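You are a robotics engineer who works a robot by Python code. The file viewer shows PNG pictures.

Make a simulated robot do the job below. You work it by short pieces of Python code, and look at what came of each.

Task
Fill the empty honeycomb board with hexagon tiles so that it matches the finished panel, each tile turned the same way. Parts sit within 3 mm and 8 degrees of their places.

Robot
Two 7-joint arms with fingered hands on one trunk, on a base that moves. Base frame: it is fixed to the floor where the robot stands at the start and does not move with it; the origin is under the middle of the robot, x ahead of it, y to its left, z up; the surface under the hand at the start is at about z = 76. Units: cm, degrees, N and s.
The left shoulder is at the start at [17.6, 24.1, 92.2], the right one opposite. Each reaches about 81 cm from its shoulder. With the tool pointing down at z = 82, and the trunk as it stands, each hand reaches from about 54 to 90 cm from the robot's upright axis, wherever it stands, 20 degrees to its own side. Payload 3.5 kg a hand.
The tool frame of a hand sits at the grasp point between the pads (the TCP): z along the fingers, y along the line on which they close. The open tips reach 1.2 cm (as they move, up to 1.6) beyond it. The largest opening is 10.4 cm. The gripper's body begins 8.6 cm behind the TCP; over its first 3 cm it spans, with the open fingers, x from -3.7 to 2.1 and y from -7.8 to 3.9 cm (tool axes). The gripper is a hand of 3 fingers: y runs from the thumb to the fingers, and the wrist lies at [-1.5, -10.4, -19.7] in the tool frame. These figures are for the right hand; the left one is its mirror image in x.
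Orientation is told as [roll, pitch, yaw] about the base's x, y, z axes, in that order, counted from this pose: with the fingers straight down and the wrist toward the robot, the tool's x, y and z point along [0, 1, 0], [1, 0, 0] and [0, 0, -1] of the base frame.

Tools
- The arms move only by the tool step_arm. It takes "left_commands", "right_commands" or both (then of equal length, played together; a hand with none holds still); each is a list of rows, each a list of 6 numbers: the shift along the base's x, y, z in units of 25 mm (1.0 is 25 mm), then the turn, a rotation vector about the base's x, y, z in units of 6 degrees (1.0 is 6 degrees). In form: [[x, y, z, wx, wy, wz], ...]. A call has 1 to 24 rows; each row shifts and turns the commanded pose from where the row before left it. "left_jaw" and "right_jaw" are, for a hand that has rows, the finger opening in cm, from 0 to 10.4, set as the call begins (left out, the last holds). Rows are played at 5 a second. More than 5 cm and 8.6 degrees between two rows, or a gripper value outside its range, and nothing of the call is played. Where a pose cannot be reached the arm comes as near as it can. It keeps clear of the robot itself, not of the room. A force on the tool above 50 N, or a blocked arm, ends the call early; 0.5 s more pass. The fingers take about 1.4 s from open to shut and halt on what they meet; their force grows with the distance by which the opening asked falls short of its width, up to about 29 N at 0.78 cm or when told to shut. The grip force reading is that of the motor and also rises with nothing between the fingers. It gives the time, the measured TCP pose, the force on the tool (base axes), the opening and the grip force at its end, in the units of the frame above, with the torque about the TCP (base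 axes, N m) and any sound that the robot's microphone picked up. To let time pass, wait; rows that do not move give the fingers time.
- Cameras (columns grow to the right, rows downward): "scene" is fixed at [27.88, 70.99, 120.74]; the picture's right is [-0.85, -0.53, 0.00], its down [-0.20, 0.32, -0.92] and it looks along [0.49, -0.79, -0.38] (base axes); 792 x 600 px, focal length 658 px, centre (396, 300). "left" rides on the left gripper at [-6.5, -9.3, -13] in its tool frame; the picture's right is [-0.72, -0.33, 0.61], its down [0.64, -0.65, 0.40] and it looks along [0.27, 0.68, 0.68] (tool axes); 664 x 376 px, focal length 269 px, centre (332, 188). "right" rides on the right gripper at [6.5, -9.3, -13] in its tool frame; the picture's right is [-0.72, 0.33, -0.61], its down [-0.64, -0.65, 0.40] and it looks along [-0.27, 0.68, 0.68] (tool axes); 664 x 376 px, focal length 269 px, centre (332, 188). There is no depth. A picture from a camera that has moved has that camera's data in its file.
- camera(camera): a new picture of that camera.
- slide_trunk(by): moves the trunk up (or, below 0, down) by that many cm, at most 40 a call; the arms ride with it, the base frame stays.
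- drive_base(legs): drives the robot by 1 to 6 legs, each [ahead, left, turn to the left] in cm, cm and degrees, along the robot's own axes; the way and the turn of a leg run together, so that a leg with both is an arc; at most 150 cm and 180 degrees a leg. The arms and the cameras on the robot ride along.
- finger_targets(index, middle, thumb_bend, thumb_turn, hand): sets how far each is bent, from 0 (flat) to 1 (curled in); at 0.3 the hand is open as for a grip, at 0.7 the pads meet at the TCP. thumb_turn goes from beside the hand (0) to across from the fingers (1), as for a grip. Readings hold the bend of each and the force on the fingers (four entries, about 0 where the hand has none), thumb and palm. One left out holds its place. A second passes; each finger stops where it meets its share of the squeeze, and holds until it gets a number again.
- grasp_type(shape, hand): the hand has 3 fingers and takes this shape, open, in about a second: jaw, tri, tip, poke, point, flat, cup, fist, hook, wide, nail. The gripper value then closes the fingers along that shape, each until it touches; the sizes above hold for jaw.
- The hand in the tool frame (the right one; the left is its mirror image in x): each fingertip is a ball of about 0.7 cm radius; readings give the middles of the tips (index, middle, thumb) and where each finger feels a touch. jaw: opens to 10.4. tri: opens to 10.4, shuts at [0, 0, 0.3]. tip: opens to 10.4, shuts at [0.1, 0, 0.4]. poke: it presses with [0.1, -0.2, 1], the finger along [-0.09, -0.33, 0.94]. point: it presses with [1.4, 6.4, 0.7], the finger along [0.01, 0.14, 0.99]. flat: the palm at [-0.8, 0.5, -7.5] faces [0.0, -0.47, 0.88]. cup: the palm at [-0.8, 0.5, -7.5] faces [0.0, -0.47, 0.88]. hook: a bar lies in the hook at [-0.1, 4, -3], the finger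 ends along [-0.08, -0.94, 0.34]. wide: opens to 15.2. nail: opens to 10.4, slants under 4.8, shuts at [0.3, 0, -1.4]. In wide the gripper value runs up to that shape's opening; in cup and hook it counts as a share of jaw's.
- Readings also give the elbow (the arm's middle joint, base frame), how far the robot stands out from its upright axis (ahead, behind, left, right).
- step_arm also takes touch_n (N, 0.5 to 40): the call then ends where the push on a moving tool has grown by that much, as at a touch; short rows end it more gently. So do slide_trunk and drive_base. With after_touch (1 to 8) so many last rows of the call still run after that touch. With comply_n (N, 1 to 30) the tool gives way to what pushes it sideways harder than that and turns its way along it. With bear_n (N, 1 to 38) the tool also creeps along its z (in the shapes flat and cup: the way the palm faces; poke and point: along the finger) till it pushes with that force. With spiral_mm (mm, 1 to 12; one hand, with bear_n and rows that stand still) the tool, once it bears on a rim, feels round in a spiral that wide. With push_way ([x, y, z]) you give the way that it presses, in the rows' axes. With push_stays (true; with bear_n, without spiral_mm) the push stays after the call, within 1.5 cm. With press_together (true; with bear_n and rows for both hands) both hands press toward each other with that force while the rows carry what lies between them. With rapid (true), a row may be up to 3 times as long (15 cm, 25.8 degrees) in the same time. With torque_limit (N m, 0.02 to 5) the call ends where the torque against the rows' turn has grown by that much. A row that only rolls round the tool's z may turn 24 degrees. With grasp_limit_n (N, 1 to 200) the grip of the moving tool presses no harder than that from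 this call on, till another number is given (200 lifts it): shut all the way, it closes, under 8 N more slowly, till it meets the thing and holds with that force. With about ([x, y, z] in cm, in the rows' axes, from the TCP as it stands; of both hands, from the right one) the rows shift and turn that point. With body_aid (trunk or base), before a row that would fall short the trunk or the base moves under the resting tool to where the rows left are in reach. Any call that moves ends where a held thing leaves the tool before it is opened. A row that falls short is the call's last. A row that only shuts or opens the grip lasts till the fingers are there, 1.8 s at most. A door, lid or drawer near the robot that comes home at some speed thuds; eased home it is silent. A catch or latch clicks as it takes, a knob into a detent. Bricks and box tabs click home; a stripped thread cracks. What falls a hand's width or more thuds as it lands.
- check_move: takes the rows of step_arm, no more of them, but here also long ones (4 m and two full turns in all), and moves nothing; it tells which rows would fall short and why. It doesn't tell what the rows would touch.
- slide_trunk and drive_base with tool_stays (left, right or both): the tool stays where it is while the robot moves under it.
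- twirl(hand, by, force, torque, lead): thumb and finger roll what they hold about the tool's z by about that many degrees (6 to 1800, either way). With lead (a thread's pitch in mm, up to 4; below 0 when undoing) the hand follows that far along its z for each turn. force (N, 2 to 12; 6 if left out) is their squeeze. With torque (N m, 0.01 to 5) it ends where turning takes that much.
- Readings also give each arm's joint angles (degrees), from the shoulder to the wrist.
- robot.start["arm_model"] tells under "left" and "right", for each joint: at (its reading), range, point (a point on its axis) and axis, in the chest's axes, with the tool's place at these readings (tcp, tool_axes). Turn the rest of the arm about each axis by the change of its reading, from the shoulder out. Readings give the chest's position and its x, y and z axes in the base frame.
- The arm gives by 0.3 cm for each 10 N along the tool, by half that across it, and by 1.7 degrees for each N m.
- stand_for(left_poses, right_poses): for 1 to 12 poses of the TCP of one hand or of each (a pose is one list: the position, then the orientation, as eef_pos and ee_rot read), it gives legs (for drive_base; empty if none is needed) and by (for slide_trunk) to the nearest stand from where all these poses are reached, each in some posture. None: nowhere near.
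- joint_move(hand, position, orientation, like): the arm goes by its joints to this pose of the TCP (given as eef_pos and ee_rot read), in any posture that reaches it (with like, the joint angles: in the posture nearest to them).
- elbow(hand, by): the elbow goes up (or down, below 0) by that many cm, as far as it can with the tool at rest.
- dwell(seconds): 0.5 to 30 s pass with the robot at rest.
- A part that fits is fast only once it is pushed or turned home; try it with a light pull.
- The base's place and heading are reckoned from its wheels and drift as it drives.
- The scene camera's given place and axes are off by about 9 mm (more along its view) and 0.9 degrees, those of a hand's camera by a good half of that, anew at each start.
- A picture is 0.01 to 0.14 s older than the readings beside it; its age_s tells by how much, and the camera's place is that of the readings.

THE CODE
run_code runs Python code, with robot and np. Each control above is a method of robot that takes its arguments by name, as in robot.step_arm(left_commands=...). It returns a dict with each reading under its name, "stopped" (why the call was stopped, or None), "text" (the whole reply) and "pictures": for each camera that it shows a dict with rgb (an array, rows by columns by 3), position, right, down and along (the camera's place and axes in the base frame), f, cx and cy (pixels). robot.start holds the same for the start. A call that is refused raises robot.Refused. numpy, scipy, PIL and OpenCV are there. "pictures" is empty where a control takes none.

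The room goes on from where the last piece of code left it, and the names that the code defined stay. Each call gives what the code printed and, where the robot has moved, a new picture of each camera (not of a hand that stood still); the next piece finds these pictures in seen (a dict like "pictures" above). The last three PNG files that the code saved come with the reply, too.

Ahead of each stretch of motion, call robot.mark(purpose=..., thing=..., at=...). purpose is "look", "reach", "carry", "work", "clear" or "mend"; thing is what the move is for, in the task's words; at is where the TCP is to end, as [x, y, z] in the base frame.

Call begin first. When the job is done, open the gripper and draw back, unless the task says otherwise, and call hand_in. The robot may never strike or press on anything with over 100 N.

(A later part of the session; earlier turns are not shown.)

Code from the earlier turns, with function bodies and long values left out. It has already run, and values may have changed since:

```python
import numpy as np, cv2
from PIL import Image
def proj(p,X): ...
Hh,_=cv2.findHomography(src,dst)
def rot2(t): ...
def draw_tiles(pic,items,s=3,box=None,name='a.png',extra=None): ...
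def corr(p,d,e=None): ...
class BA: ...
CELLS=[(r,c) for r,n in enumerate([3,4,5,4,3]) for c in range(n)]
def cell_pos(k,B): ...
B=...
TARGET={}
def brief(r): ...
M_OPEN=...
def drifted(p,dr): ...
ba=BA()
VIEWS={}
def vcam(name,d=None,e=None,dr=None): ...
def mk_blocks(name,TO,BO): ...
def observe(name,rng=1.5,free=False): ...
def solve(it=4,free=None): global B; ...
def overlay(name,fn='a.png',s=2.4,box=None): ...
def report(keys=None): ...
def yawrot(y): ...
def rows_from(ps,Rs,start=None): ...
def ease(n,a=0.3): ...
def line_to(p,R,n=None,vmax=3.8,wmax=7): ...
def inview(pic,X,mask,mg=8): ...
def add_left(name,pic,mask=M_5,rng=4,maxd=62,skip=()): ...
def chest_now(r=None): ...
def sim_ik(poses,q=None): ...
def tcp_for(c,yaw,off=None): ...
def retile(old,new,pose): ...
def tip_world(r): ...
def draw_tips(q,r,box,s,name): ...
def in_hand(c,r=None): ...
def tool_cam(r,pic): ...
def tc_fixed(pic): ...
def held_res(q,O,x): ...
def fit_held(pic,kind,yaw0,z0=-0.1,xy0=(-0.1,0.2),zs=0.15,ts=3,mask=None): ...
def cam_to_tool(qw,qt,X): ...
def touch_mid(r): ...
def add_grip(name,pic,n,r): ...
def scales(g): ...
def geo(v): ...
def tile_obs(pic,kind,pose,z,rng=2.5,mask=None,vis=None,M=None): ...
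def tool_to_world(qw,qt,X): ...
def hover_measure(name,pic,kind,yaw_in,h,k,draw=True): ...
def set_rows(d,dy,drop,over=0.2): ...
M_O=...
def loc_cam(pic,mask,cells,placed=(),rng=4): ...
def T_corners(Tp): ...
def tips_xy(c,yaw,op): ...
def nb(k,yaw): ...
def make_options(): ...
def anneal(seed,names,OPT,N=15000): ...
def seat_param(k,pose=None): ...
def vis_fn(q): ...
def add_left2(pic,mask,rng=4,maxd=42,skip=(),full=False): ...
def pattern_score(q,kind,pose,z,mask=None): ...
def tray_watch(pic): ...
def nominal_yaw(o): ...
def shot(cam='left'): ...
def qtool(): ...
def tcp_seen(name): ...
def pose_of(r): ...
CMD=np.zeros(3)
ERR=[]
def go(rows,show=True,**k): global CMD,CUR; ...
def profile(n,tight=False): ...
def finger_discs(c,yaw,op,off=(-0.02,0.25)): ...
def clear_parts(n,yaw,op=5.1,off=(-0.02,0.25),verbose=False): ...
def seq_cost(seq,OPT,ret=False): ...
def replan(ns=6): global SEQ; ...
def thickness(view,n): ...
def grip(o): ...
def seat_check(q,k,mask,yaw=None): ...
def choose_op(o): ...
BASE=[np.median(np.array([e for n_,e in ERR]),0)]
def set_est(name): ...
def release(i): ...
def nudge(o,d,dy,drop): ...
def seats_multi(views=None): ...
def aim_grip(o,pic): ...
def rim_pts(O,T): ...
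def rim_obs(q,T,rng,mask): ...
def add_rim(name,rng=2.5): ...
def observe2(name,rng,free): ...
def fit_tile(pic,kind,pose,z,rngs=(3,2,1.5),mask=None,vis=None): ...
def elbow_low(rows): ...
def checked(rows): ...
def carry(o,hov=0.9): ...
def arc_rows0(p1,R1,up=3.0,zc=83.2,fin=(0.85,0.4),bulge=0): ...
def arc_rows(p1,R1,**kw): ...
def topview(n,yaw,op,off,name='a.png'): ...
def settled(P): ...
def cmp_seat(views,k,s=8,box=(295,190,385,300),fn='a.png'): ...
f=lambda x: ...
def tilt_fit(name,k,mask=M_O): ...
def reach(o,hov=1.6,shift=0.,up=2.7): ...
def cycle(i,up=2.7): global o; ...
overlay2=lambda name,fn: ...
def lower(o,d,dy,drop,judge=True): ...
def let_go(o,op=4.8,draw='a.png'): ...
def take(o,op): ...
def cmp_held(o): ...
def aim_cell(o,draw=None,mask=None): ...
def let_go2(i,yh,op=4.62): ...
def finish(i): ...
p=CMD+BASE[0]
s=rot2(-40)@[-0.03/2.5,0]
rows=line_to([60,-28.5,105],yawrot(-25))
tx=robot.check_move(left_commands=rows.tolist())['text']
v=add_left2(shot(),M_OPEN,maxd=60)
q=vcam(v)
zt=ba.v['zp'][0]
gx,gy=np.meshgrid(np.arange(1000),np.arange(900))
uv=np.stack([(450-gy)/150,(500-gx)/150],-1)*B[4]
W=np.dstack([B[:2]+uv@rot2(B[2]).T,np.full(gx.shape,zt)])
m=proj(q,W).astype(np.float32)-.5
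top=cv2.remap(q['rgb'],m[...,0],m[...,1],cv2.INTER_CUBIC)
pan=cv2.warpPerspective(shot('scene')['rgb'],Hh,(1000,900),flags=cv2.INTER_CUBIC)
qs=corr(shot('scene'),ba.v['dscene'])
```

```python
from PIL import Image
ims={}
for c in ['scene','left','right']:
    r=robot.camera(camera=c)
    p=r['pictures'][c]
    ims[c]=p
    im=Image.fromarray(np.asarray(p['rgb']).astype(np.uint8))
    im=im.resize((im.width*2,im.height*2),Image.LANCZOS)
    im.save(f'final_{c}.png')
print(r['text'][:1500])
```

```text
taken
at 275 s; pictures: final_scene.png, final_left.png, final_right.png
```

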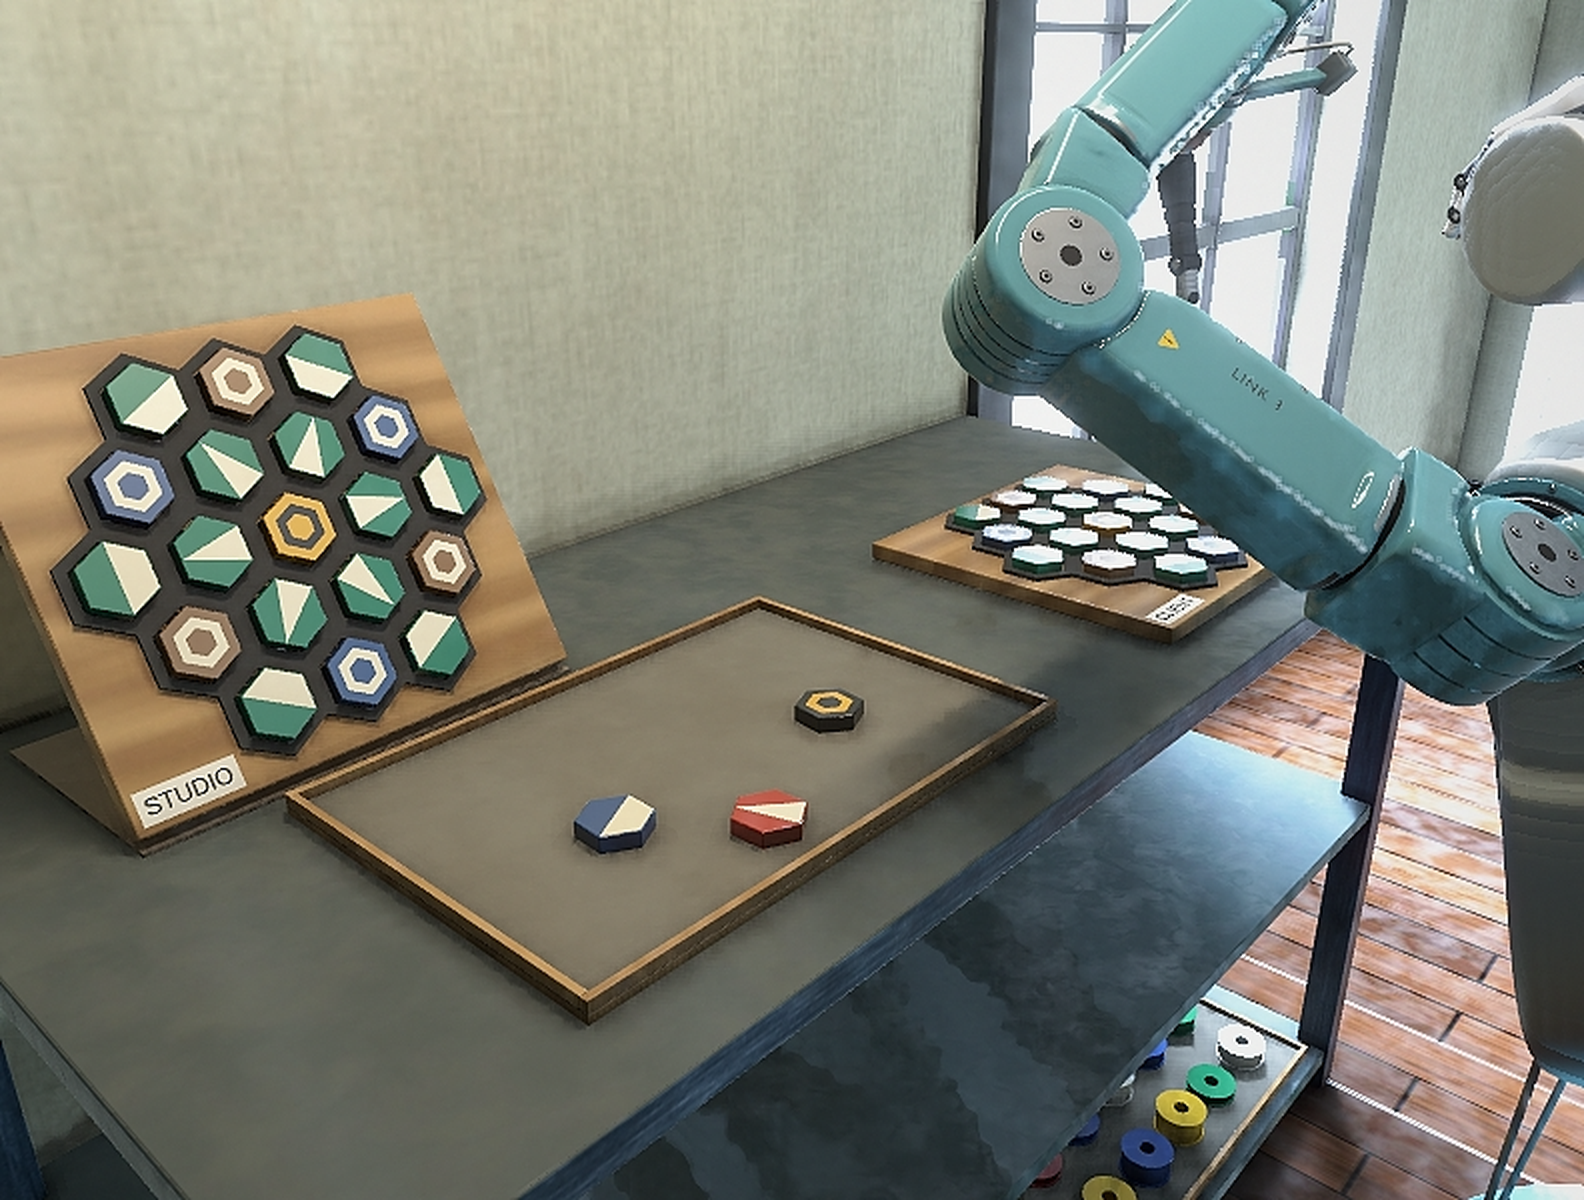

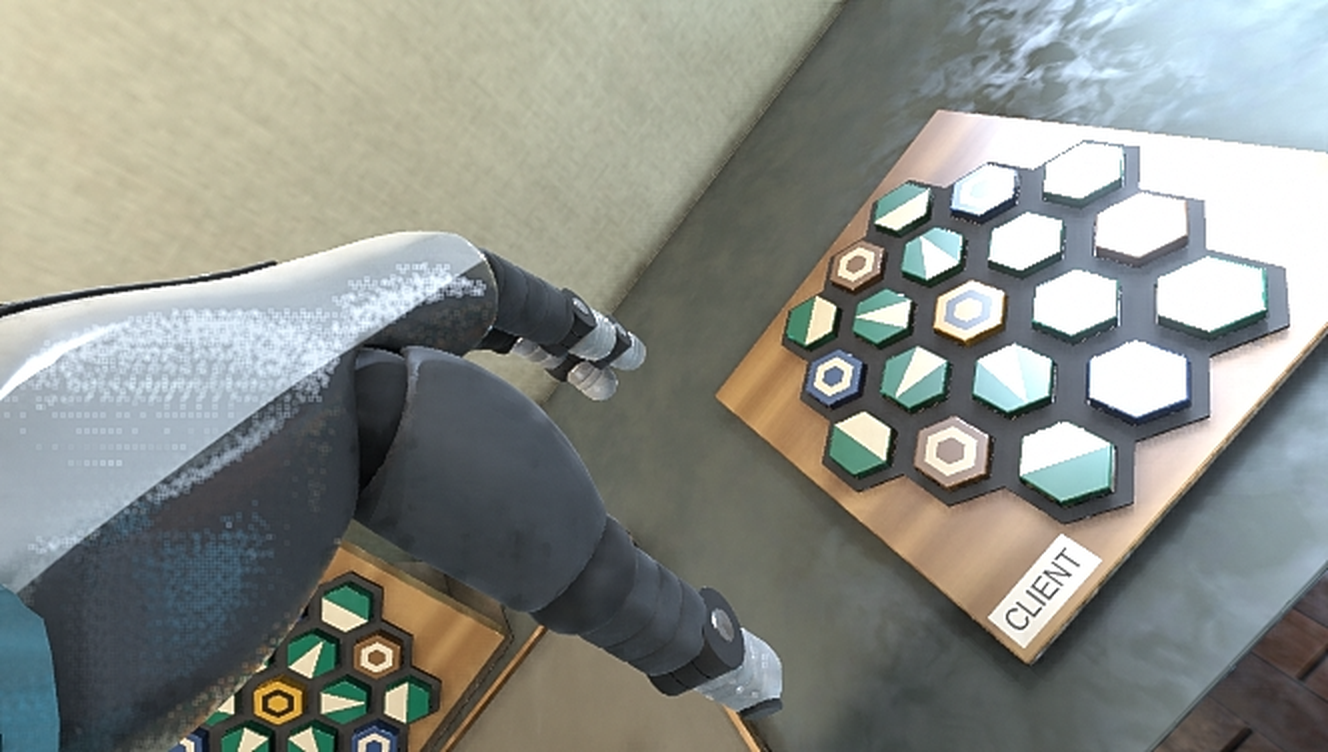

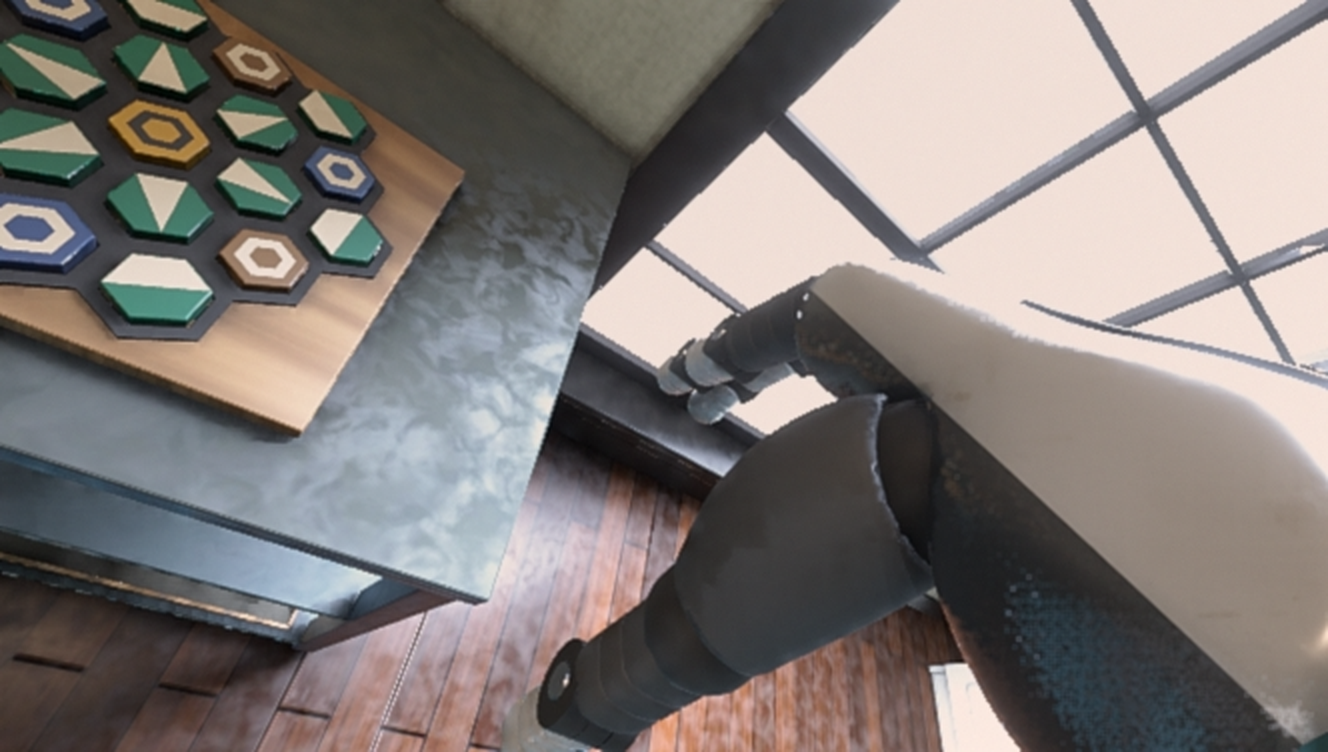

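Request:
hand_in()

```text
Handed in.
```

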